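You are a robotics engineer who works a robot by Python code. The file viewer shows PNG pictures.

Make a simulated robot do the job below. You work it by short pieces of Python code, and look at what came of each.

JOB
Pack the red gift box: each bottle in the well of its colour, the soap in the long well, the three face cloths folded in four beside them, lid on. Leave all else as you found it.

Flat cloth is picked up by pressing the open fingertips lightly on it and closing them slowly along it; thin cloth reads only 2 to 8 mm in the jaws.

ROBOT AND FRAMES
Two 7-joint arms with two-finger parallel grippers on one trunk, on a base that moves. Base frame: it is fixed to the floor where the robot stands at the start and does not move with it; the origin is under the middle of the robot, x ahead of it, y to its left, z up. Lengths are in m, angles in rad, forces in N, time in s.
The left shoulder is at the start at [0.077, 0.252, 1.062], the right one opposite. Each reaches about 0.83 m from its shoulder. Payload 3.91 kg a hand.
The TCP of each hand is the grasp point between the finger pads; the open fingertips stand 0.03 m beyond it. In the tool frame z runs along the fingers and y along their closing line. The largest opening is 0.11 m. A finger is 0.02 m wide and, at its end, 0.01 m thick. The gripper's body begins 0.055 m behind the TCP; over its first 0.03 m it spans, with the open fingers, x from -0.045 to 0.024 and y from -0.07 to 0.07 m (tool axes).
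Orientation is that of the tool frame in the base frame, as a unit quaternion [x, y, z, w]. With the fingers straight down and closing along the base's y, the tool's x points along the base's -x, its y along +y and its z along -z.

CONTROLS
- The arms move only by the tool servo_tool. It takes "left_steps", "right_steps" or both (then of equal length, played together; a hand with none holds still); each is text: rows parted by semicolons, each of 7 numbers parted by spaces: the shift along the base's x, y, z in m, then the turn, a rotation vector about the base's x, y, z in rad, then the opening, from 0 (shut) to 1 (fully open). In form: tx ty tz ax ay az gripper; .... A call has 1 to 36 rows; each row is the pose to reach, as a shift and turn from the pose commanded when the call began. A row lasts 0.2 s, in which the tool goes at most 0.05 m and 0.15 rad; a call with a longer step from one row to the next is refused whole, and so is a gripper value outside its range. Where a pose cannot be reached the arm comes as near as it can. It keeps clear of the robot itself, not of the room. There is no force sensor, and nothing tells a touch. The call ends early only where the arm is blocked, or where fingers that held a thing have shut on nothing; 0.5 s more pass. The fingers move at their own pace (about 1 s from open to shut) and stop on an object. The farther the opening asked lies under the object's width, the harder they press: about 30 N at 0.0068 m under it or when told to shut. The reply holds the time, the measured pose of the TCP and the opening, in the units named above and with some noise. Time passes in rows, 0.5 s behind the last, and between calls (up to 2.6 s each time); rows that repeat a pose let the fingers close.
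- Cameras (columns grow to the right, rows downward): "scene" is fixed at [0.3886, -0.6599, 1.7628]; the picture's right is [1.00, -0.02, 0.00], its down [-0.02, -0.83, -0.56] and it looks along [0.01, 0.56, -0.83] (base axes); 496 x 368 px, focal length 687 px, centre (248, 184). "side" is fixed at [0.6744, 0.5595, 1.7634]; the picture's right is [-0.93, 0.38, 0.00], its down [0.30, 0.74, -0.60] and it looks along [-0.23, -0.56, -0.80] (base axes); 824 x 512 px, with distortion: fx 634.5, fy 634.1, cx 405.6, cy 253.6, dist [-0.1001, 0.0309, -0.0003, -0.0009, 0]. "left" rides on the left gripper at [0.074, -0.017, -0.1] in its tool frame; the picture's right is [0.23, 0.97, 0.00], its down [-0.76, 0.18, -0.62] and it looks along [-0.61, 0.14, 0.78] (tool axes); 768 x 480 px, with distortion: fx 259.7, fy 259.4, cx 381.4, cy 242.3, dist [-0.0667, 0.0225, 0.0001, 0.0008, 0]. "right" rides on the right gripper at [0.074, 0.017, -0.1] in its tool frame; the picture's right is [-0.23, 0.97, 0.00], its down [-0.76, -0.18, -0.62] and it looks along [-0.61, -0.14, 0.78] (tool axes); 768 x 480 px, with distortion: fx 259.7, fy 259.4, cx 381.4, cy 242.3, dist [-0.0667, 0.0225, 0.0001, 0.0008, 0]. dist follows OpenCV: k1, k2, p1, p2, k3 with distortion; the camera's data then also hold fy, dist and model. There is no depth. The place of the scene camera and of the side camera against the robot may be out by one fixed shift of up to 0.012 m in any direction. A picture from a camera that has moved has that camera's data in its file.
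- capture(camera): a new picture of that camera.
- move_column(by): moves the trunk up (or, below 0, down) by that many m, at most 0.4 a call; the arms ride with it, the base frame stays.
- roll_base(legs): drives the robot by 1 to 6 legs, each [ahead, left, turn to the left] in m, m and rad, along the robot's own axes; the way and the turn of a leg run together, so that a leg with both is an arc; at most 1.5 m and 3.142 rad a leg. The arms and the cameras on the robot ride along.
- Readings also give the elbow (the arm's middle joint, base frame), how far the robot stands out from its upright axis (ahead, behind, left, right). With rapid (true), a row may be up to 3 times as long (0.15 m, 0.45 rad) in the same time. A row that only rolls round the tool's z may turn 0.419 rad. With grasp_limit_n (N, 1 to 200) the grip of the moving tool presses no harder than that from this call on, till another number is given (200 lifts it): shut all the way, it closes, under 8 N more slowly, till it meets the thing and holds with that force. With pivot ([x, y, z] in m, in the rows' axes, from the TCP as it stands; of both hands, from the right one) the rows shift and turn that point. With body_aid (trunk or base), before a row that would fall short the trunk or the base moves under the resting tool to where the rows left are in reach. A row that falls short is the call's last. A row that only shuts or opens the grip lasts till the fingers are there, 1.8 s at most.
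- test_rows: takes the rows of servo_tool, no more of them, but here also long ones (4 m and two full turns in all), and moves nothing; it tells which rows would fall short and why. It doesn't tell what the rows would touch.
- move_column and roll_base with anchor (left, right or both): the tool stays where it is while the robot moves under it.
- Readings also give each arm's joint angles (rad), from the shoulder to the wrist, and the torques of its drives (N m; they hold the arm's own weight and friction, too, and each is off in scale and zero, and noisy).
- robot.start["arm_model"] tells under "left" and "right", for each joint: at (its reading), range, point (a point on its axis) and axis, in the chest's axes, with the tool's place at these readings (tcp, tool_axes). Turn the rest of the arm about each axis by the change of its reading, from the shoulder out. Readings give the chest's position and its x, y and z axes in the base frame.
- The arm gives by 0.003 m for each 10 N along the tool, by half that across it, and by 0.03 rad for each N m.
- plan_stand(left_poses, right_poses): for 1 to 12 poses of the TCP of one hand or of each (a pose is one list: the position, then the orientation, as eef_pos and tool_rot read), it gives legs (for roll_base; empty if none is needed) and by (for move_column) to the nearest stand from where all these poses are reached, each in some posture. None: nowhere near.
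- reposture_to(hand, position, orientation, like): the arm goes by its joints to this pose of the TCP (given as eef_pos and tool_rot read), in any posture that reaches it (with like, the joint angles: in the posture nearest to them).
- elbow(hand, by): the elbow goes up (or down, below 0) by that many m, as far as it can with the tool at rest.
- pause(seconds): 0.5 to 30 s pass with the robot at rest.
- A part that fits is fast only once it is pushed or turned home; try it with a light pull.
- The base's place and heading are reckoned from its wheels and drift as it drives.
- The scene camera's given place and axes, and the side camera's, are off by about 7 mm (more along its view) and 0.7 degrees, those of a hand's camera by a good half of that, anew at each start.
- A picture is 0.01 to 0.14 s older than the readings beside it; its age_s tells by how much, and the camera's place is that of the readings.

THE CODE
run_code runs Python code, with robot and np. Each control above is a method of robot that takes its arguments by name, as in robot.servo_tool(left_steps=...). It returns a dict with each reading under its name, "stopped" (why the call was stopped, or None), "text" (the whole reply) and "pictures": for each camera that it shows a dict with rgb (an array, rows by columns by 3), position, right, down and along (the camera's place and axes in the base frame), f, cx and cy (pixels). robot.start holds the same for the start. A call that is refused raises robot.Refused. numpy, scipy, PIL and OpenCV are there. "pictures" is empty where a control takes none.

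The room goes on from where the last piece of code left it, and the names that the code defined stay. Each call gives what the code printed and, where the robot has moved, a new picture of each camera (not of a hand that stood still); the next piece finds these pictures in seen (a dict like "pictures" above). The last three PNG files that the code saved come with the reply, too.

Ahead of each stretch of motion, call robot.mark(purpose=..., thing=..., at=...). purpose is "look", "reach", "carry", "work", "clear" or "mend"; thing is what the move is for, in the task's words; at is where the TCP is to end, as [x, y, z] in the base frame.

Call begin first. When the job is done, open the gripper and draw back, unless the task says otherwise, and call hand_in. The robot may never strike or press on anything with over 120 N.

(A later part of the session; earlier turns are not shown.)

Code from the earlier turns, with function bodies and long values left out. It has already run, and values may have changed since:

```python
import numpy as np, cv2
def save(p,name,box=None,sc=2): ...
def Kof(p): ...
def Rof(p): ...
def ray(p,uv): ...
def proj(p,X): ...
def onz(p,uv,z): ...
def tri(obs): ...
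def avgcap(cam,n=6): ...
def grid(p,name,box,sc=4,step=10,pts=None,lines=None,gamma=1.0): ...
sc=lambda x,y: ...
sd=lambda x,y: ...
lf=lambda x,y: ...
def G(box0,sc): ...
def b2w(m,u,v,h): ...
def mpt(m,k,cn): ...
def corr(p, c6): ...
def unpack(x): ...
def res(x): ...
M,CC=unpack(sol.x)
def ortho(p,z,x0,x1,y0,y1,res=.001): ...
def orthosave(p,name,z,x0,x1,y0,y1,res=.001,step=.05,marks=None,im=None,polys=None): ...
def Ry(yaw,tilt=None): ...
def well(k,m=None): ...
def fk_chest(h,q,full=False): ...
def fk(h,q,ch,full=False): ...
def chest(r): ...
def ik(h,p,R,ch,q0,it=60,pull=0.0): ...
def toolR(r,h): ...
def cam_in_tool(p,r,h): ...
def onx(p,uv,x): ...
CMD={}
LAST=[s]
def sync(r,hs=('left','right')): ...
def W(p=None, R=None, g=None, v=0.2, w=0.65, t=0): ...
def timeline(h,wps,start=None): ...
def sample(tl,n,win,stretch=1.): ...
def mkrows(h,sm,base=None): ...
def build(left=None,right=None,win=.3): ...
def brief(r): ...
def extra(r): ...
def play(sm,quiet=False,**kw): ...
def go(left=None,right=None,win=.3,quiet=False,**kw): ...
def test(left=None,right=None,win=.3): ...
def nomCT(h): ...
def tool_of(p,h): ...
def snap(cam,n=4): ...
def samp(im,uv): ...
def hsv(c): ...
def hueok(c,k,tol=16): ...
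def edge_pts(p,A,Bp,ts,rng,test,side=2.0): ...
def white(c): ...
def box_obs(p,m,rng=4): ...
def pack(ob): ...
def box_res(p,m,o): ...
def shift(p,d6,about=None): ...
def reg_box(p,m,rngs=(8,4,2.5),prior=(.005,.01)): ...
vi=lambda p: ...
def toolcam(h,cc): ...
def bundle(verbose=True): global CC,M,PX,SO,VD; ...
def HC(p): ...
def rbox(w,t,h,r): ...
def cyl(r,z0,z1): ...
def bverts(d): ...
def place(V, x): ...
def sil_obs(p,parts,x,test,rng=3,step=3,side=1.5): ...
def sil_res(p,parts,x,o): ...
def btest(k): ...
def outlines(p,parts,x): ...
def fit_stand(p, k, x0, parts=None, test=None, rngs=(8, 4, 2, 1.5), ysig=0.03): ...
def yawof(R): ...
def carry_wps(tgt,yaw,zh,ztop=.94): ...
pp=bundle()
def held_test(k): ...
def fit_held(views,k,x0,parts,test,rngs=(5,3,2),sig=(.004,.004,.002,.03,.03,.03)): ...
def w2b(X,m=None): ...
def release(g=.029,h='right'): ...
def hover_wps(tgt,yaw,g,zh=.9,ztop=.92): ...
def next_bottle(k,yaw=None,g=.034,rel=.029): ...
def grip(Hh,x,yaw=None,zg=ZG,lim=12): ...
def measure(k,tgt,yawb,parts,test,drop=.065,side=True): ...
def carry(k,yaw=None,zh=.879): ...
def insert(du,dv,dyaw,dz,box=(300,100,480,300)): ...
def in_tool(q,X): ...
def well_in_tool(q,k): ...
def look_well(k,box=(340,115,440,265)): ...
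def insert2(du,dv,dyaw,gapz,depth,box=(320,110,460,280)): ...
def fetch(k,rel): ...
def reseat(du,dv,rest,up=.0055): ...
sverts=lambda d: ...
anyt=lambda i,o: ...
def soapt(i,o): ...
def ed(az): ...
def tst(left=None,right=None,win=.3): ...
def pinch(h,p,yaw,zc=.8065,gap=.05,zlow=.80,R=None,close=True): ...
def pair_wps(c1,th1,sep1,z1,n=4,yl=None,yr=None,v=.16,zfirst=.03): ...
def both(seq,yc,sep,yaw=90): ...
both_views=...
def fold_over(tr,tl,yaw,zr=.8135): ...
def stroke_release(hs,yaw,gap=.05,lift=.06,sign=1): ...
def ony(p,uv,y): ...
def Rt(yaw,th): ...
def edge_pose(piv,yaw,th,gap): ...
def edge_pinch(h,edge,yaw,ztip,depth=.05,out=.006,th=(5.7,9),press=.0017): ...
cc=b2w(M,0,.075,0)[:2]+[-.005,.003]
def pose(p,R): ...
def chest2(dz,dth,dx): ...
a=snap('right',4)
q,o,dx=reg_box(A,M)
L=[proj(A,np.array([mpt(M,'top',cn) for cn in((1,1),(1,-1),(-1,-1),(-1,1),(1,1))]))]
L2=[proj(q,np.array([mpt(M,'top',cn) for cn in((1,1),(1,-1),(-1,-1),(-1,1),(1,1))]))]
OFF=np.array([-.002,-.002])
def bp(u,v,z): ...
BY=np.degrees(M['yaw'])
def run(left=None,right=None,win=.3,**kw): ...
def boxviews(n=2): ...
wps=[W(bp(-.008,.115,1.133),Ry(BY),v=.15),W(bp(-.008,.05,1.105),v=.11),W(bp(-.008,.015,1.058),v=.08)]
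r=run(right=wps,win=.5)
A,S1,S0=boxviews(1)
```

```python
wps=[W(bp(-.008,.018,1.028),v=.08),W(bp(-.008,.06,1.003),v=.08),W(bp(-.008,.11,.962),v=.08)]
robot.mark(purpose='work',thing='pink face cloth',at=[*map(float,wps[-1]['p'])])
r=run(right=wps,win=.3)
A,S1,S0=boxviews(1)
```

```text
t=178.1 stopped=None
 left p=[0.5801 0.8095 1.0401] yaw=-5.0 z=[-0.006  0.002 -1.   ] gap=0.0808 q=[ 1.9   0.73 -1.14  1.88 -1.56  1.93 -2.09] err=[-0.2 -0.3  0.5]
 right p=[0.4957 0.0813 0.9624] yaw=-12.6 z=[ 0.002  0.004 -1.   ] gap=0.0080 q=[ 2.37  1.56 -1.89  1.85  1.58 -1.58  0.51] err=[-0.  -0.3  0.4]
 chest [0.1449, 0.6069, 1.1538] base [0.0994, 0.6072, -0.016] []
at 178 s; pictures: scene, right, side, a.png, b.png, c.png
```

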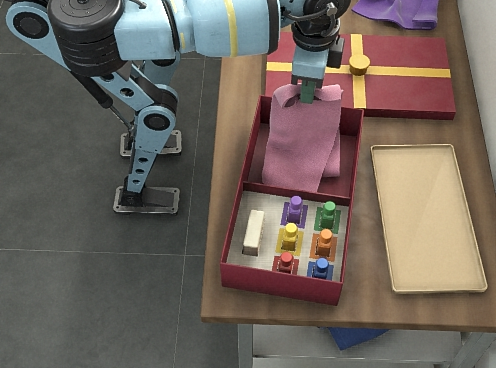

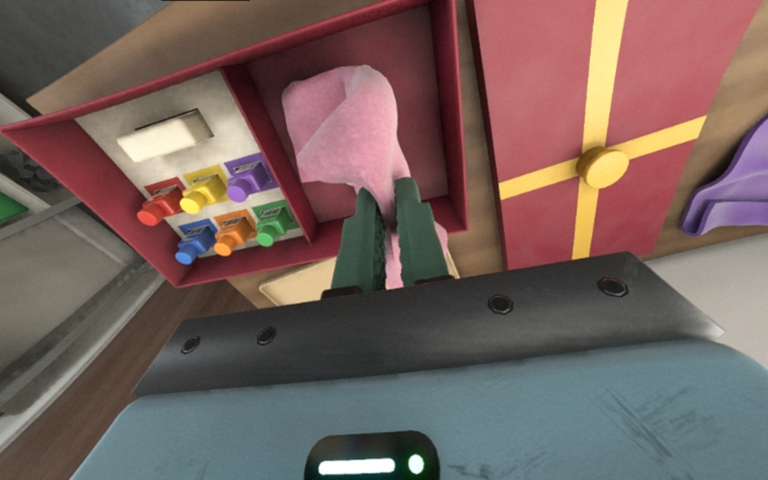

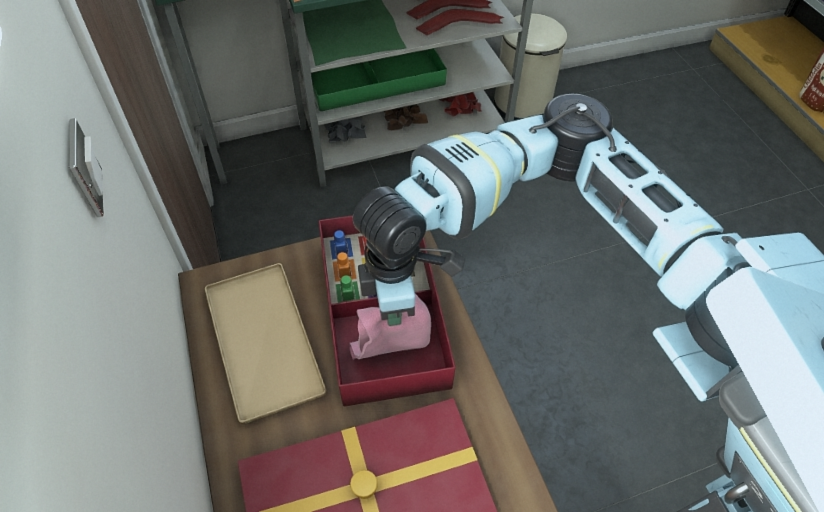

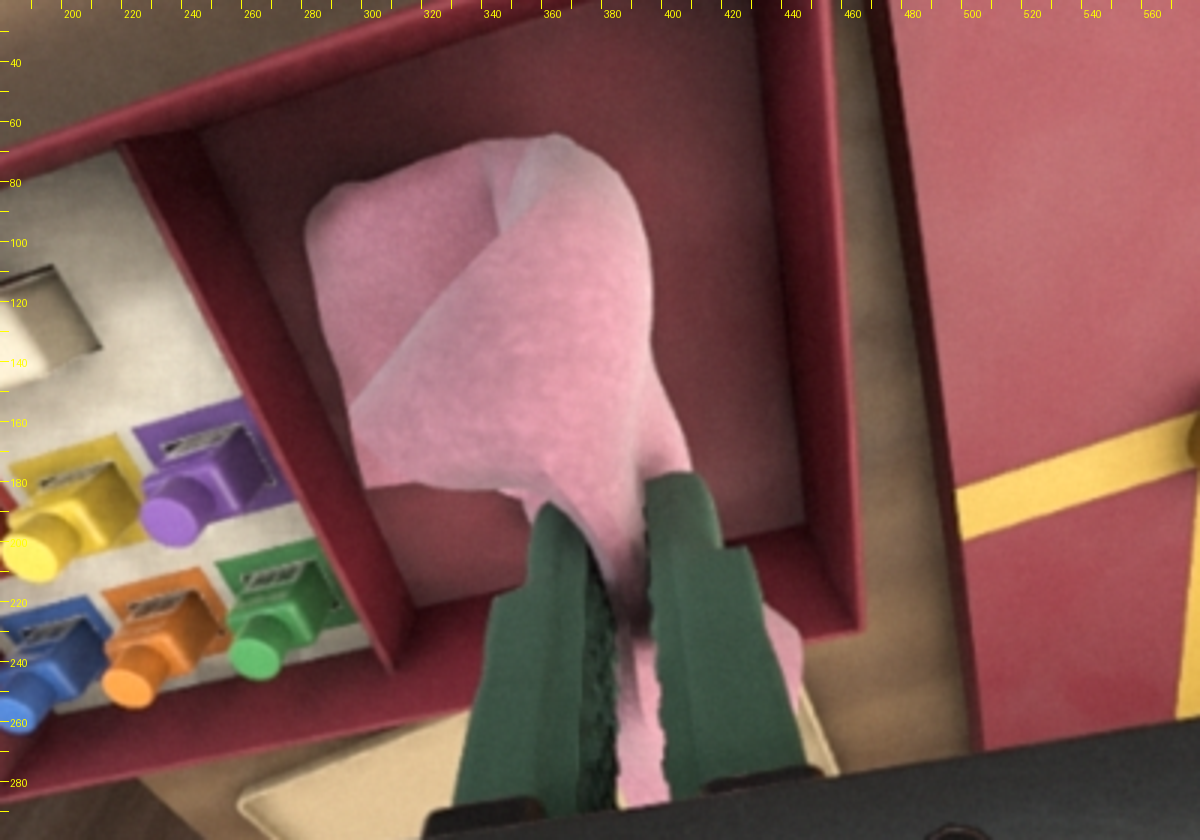

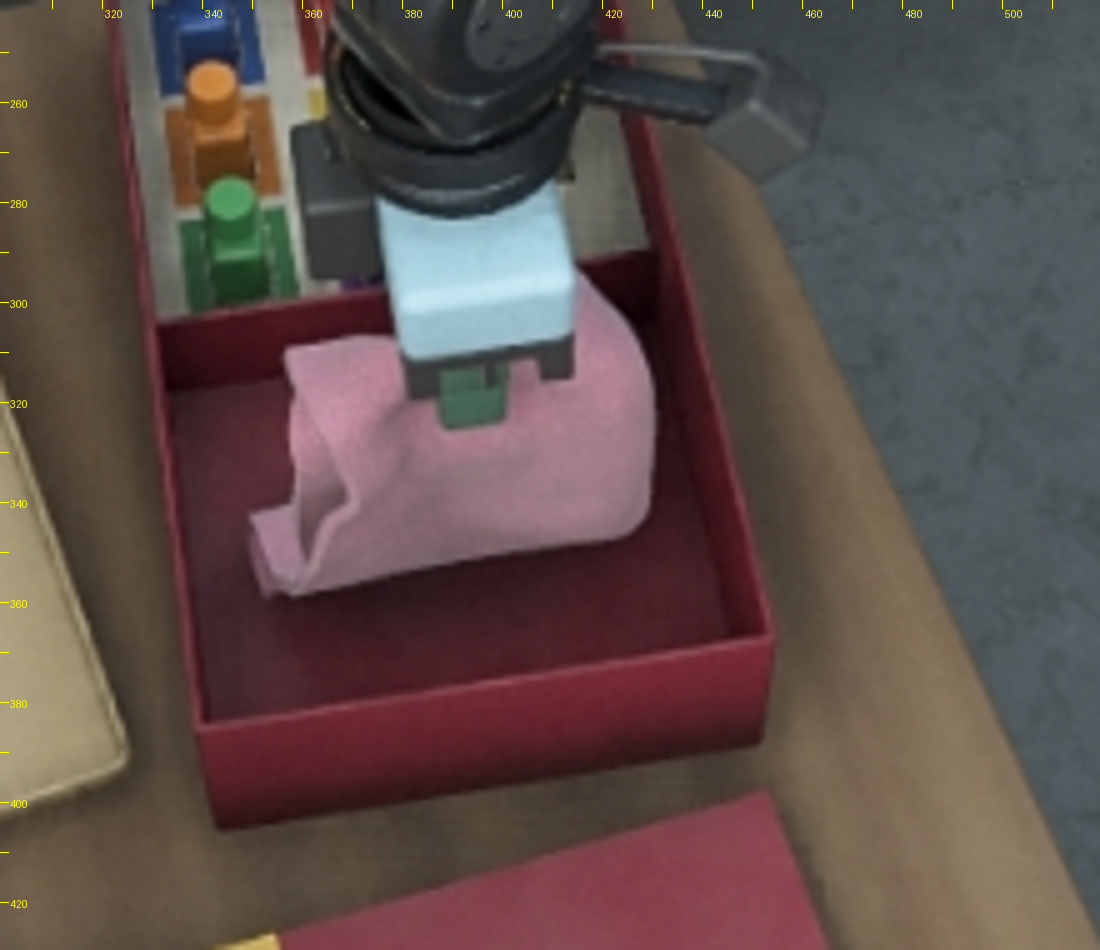

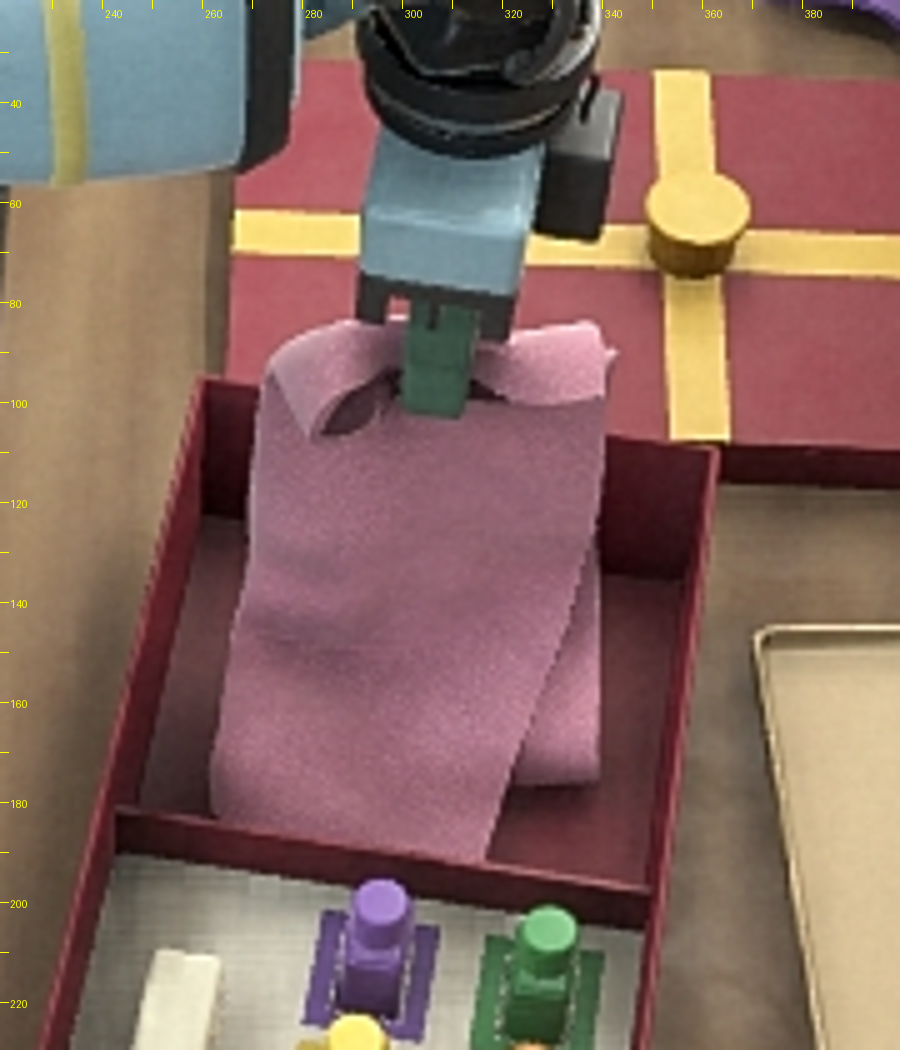

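```python
b=snap('side',10); c=snap('scene',10); a=snap('right',6)
S1=pp[1]|{'rgb':b['rgb']}; S0=pp[0]|{'rgb':c['rgb']}; A=HC(a)
grid(b,'b.png',(335,300,400,370),15,gamma=.8); grid(c,'c.png',(290,120,360,200),13,gamma=.8); grid(a,'a.png',(260,50,420,230),6,gamma=.9)
for nm,P_,uv in (('side',S1,(349,343)),('side',S1,(353,358)),('side',S1,(357,341)),('scene',S0,(338.5,175)),('scene',S0,(322,176)),('hand',A,(301,181)),('hand',A,(281,97))):
    print(nm,uv,w2b(onz(P_,np.array(uv,float),.786)))
```

```text
side (349, 343) [0.0679 0.0602 0.0095]
side (353, 358) [0.0647 0.0907 0.0095]
side (357, 341) [0.0536 0.0587 0.0095]
scene (338.5, 175) [0.0674 0.0711 0.0095]
scene (322, 176) [0.0392 0.0637 0.0095]
hand (301, 181) [0.0255 0.001  0.0095]
hand (281, 97) [-0.0591  0.018   0.0095]
at 178 s; pictures: b.png, c.png, a.png
```

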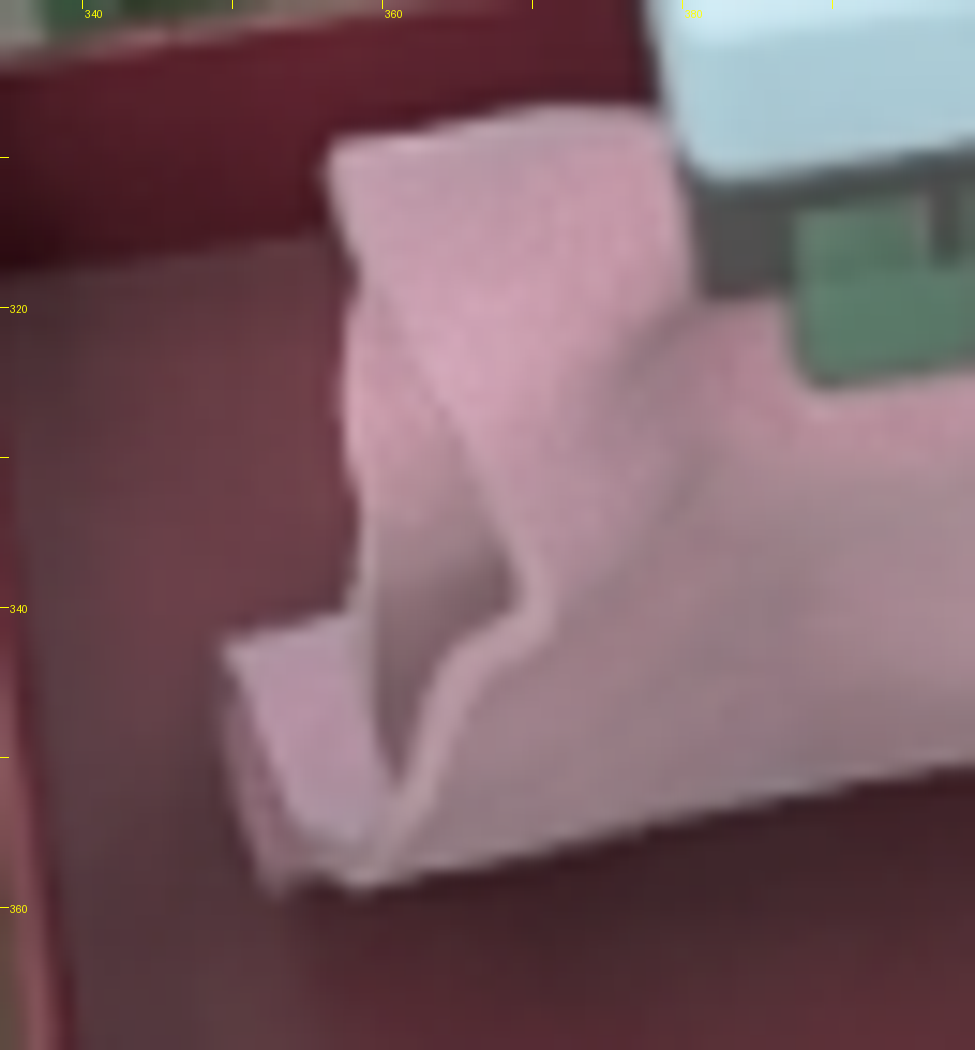

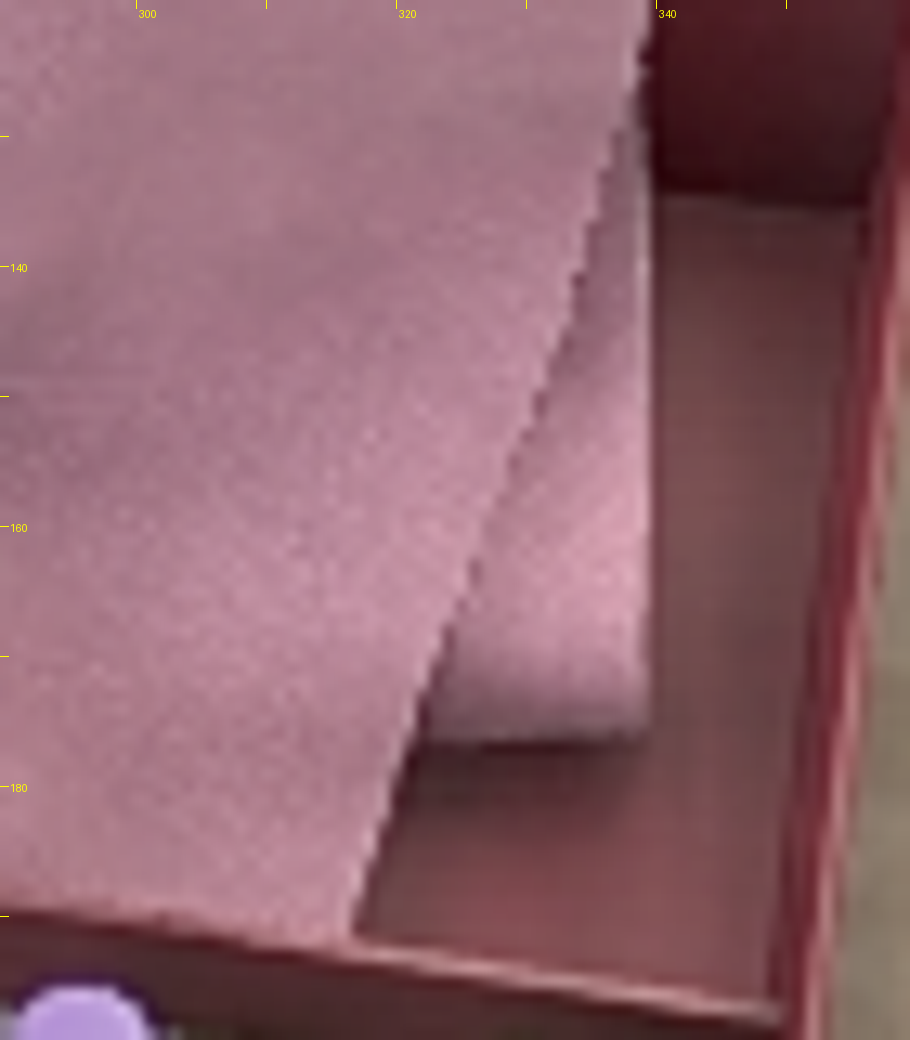

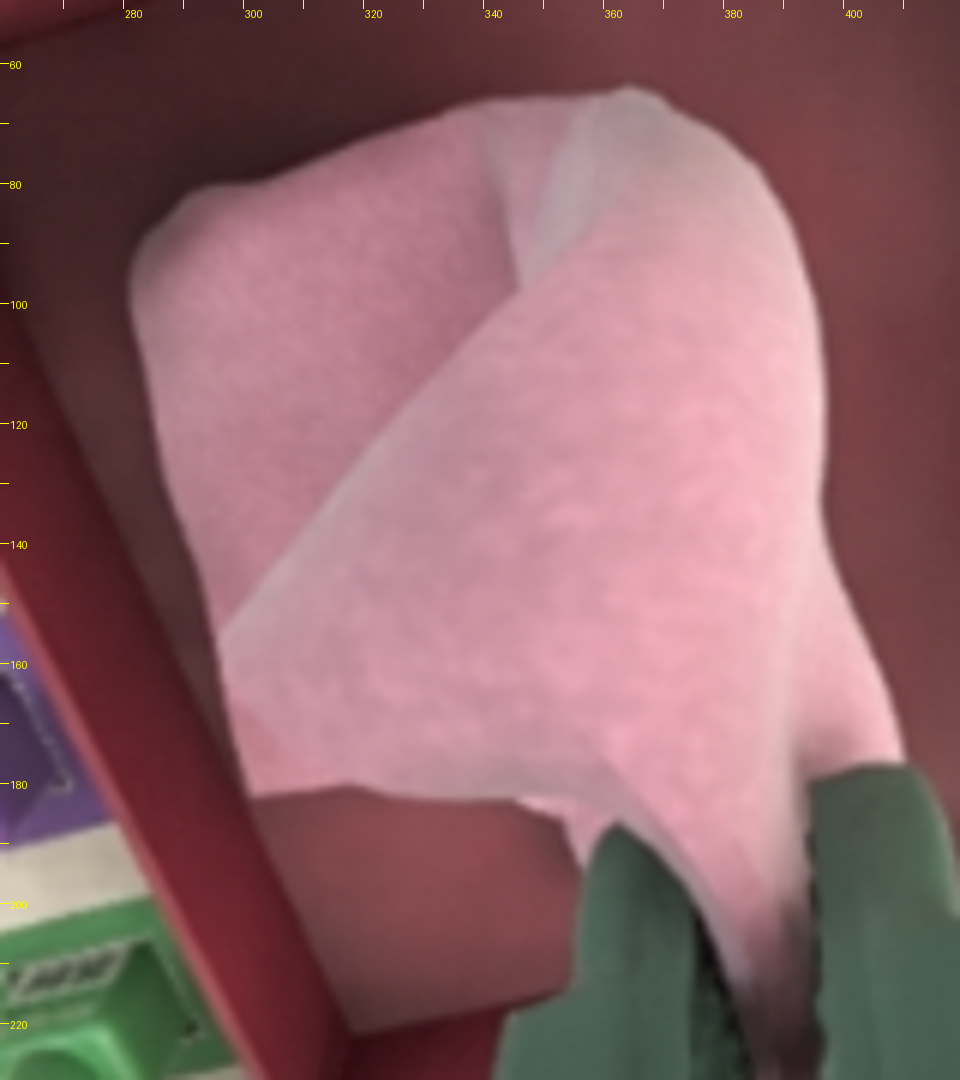

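```python
w1=[W(bp(-.008,.085,1.05),v=.14),W(bp(-.008,.11,1.133),v=.14),W([.51,.30,1.135],Ry(-6),v=.24),W([.52,.55,1.10],Ry(0),v=.24),W([.52,.70,1.05],v=.18)]
w2=[W([.52,.695,1.022],v=.08),W([.52,.65,1.0],v=.1),W([.52,.60,.955],Rt(0,5),v=.1),W([.52,.55,.895],Rt(0,12),v=.1),W([.52,.505,.83],Rt(0,18),v=.1),W([.52,.49,.816],v=.06)]
print(tst(None,w1+w2))
print(Rt(0,18).apply([0,0,1]))
```

```text
True
[ 0.      0.309  -0.9511]
at 178 s; pictures: scene, side
```

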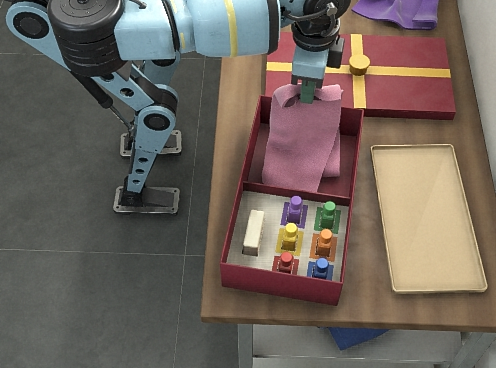

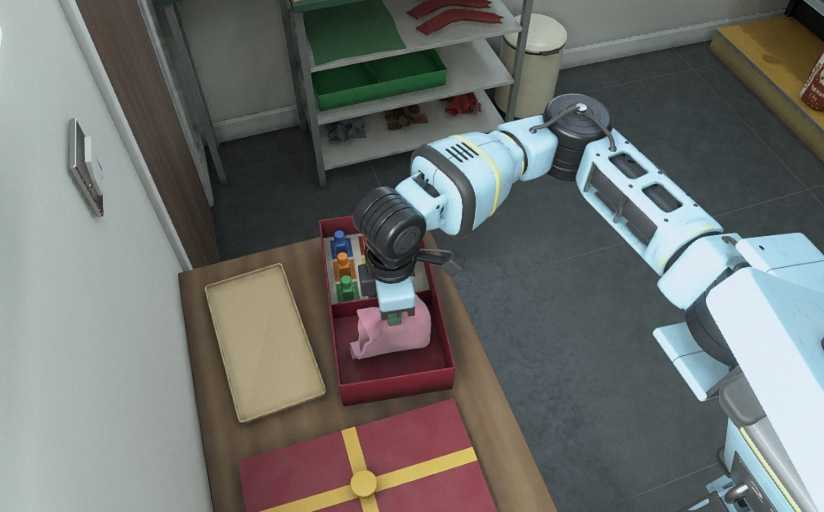

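```python
X0=.505
w1=[W(bp(-.008,.085,1.05),v=.14),W(bp(-.008,.11,1.133),v=.14),W([.505,.30,1.135],Ry(-6),v=.24),W([X0,.53,1.10],Ry(0),v=.24),W([X0,.675,1.052],v=.17)]
l1=[W(t=1.5),W([.57,.91,.98],Ry(0),.05,v=.08)]
robot.mark(purpose='mend',thing='pink face cloth',at=[X0,.47,.816])
w2=[W([X0,.668,1.024],v=.07),W([X0,.625,1.003],v=.1),W([X0,.575,.955],Rt(0,5),v=.1),W([X0,.525,.895],Rt(0,12),v=.1),W([X0,.48,.835],Rt(0,18),v=.1),W([X0,.465,.817],v=.06)]
l2=[W(t=1.),W([.565,.76,.92],v=.07)]
print(tst(l1+l2,w1+w2))
r=run(l1,w1,win=.4,quiet=True)
r=run(l2,w2,win=.3)
a,b=both_views(.38,.68,.38,.78)
save(b,'c.png',sc=1.5)
```

```text
True
t=188.3 stopped=None
 left p=[0.5649 0.76   0.921 ] yaw=-0.1 z=[ 0.002 -0.    -1.   ] gap=0.0518 q=[ 1.85  0.68 -1.46  1.93 -1.7   1.61 -1.89] err=[-0.1  0.   1. ]
 right p=[0.5047 0.465  0.8176] yaw=-0.2 z=[-0.004  0.306 -0.952] gap=0.0079 q=[ 2.06  0.74 -2.11  2.07  1.43 -0.81  1.31] err=[-0.3 -0.   0.6]
 chest [0.1447, 0.6071, 1.1551] base [0.0994, 0.6072, -0.016] []
at 188 s; pictures: scene, right, left, side, a.png, b.png, c.png
```

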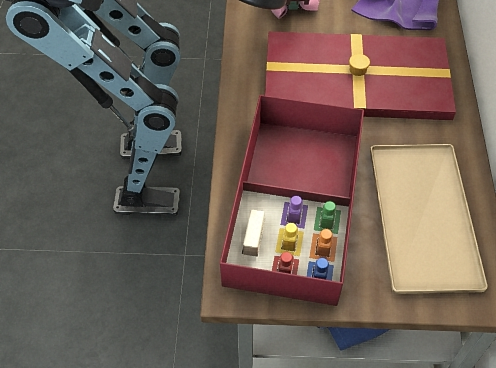

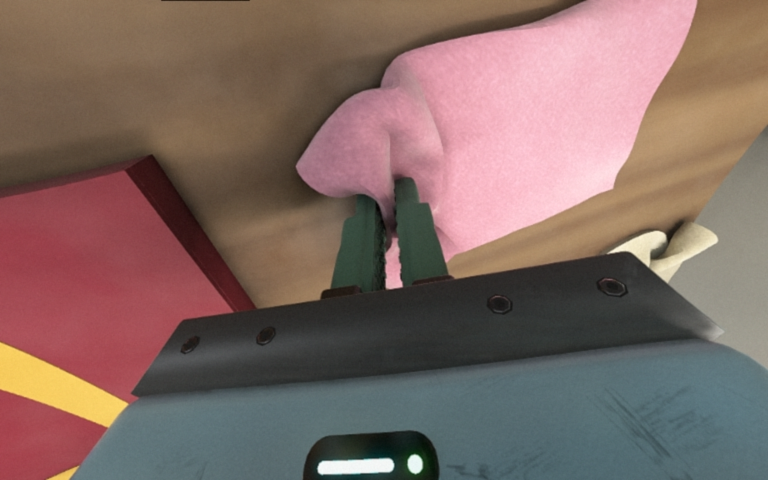

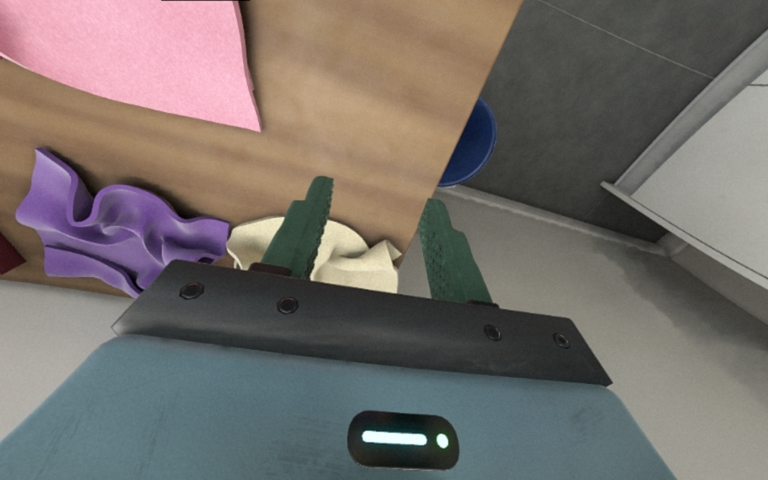

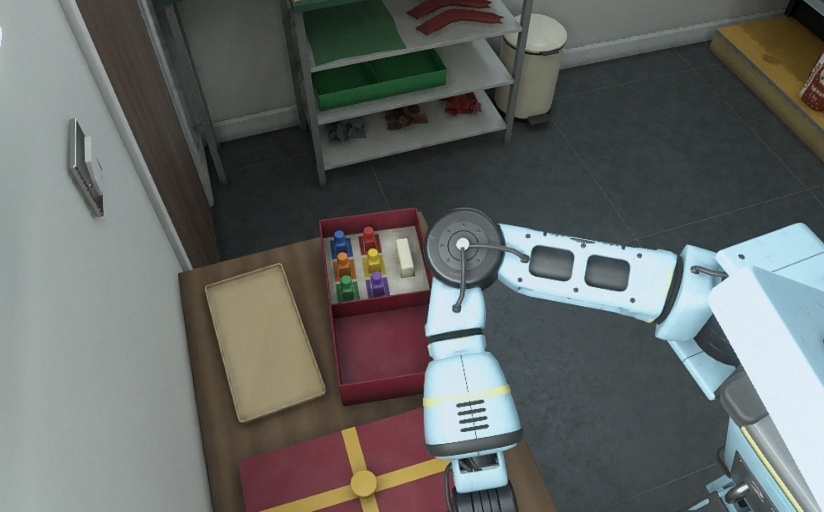

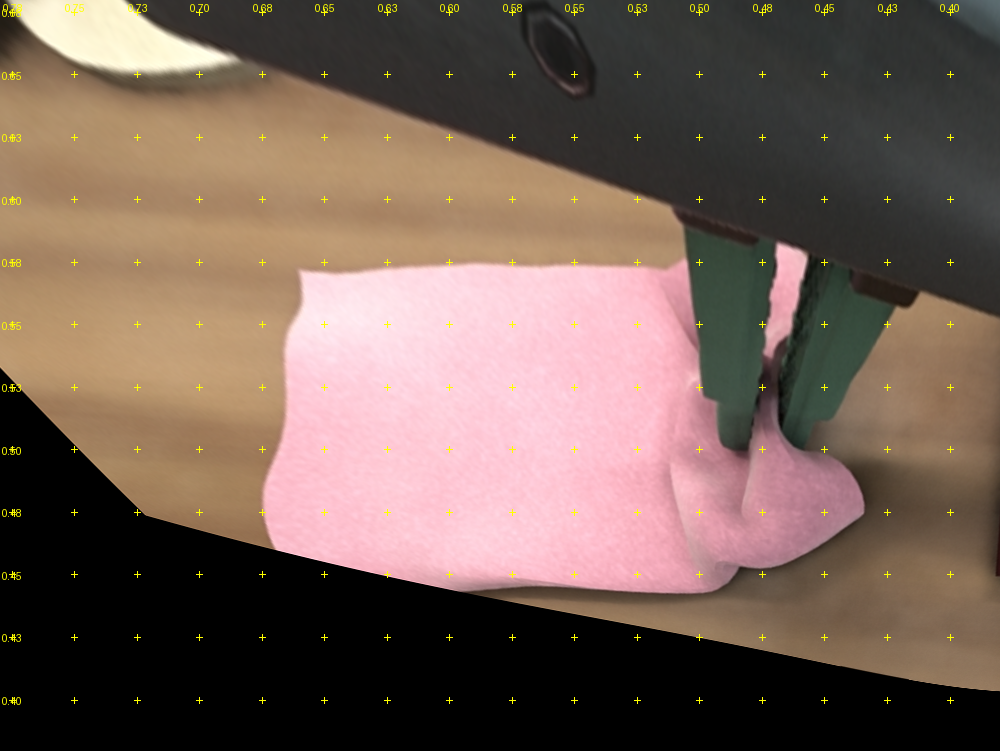

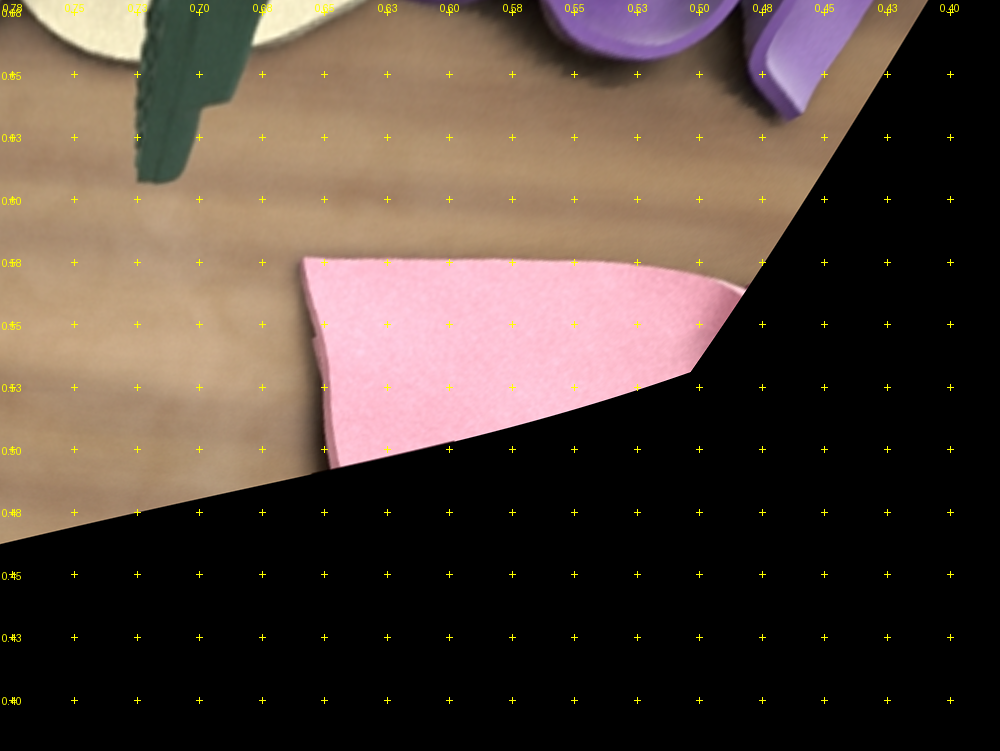

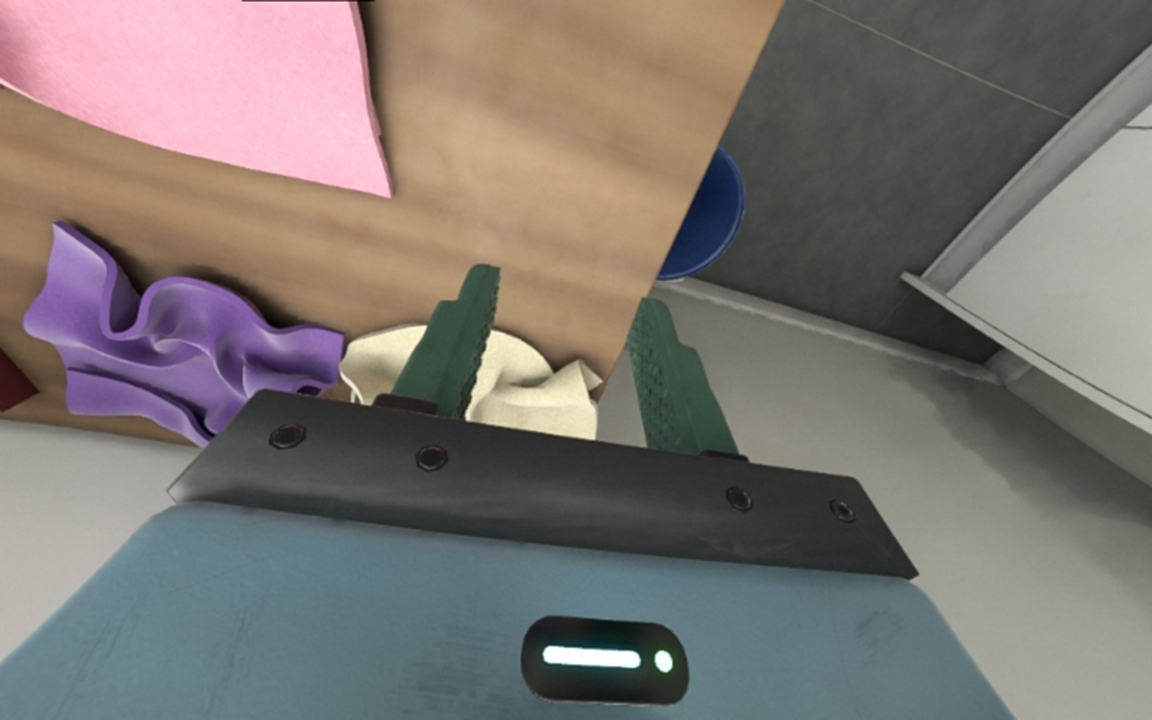

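```python
a=snap('right',6); b=snap('left',8); c=snap('scene',8)
grid(b,'b.png',(180,0,300,150),8,gamma=1.3); grid(a,'a.png',(280,0,720,300),2.8,gamma=1.5); grid(c,'c.png',(250,0,350,40),10)
A=HC(a);B=HC(b)
print('FM',tri([(A,np.array([613.5,188.5])),(B,np.array([260.,131.]))]))
print('FB',tri([(A,np.array([630.,152.])),(B,np.array([254.5,91.]))]))
```

```text
FM (array([0.5744, 0.6589, 0.784 ]), [array([-0.3,  4.3]), array([ 1.6, -3.7])])
FB (array([0.5424, 0.657 , 0.7874]), [array([-1. ,  5.1]), array([ 1.5, -4.5])])
at 188 s; pictures: b.png, a.png, c.png
```

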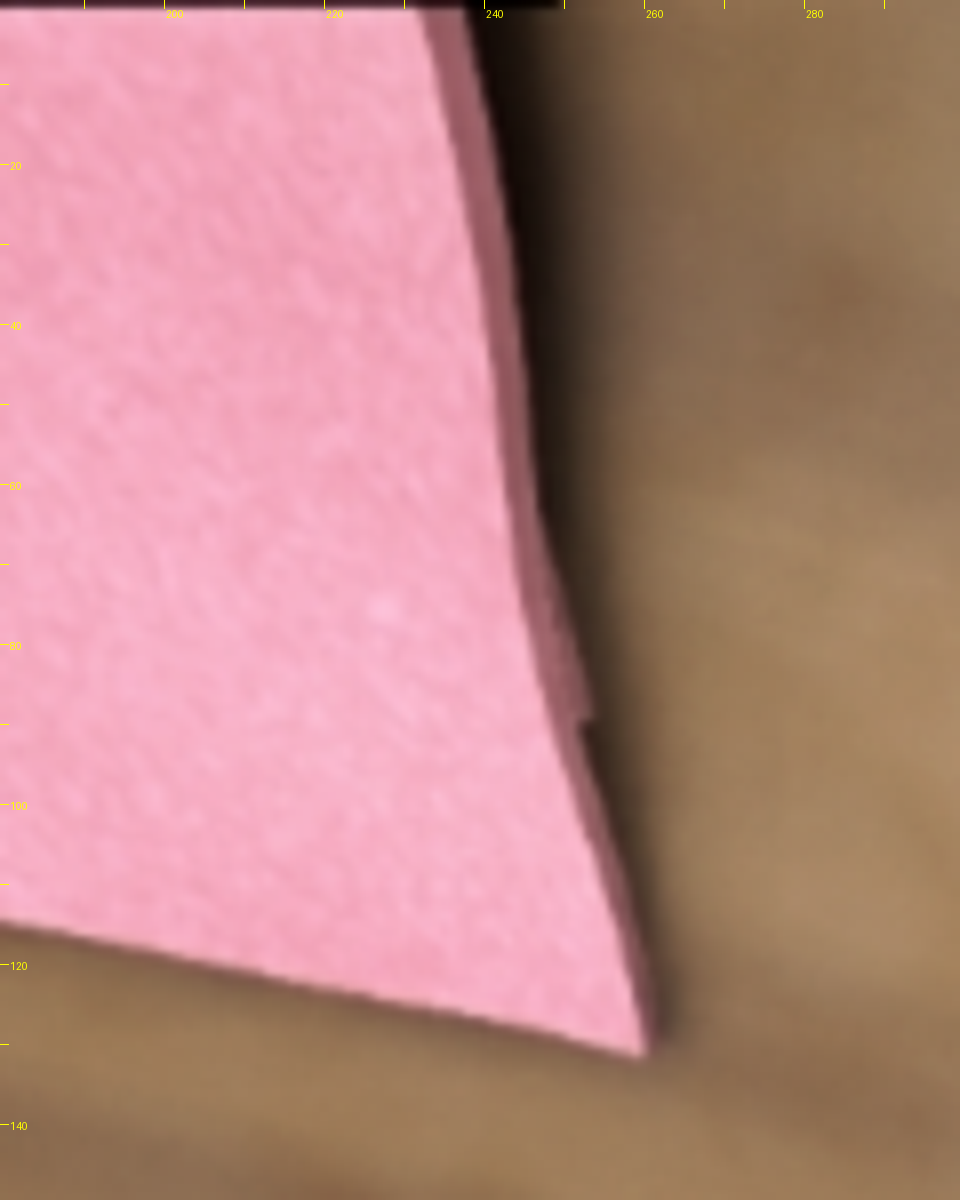

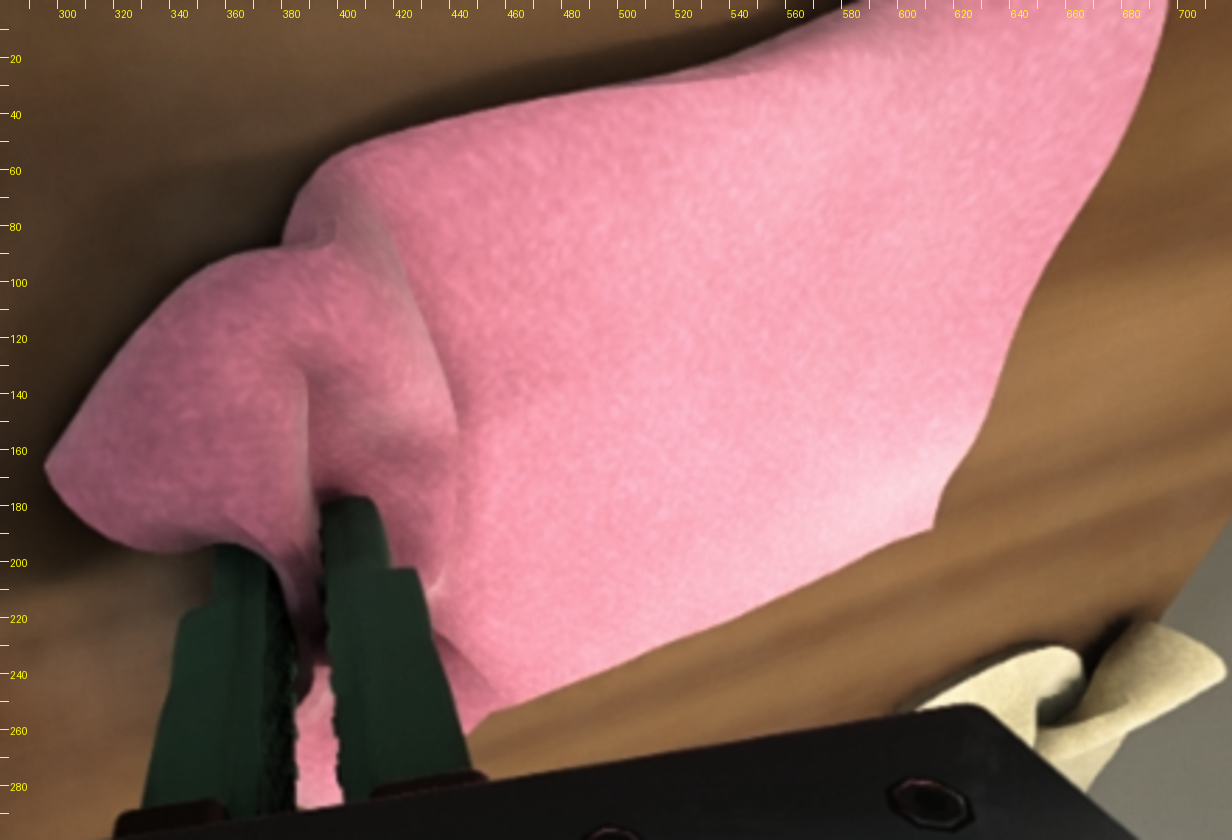

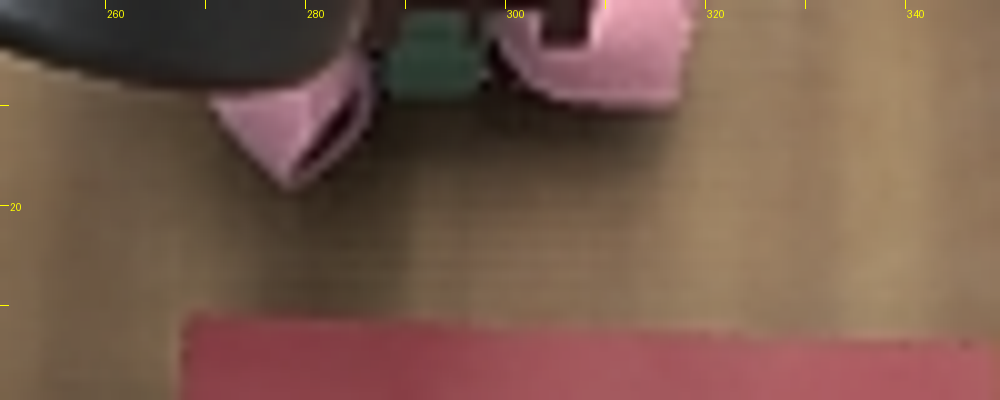

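```python
U0=-.006
w1=[W([X0,.475,.87],Rt(0,12),v=.12),W([X0,.49,.97],Rt(0,3),v=.16),W([X0,.44,1.09],Ry(-2),v=.2),W([.505,.28,1.137],Ry(-8),v=.2),W(bp(U0,.125,1.135),Ry(BY),v=.15),W(bp(U0,.122,1.075),v=.09),W(bp(U0,.145,1.05),v=.06)]
robot.mark(purpose='carry',thing='pink face cloth',at=[*map(float,w1[-1]['p'])])
r=run(right=w1,win=.5)
A,S1,S0=boxviews(1)
```

```text
t=194.2 stopped=None
 left p=[0.5649 0.7599 0.9208] yaw=-0.2 z=[ 0.002 -0.    -1.   ] gap=0.0518 q=[ 1.85  0.68 -1.46  1.94 -1.7   1.61 -1.89] err=[-0.1 -0.1  0.8]
 right p=[0.5049 0.1148 1.0501] yaw=-12.3 z=[-0.004  0.002 -1.   ] gap=0.0078 q=[ 2.53  1.46 -1.83  1.86  1.7  -1.79  0.61] err=[-0.2 -0.6  0.1]
 chest [0.1448, 0.6069, 1.1546] base [0.0994, 0.6072, -0.016] []
at 195 s; pictures: scene, right, side, a.png, b.png, c.png
```

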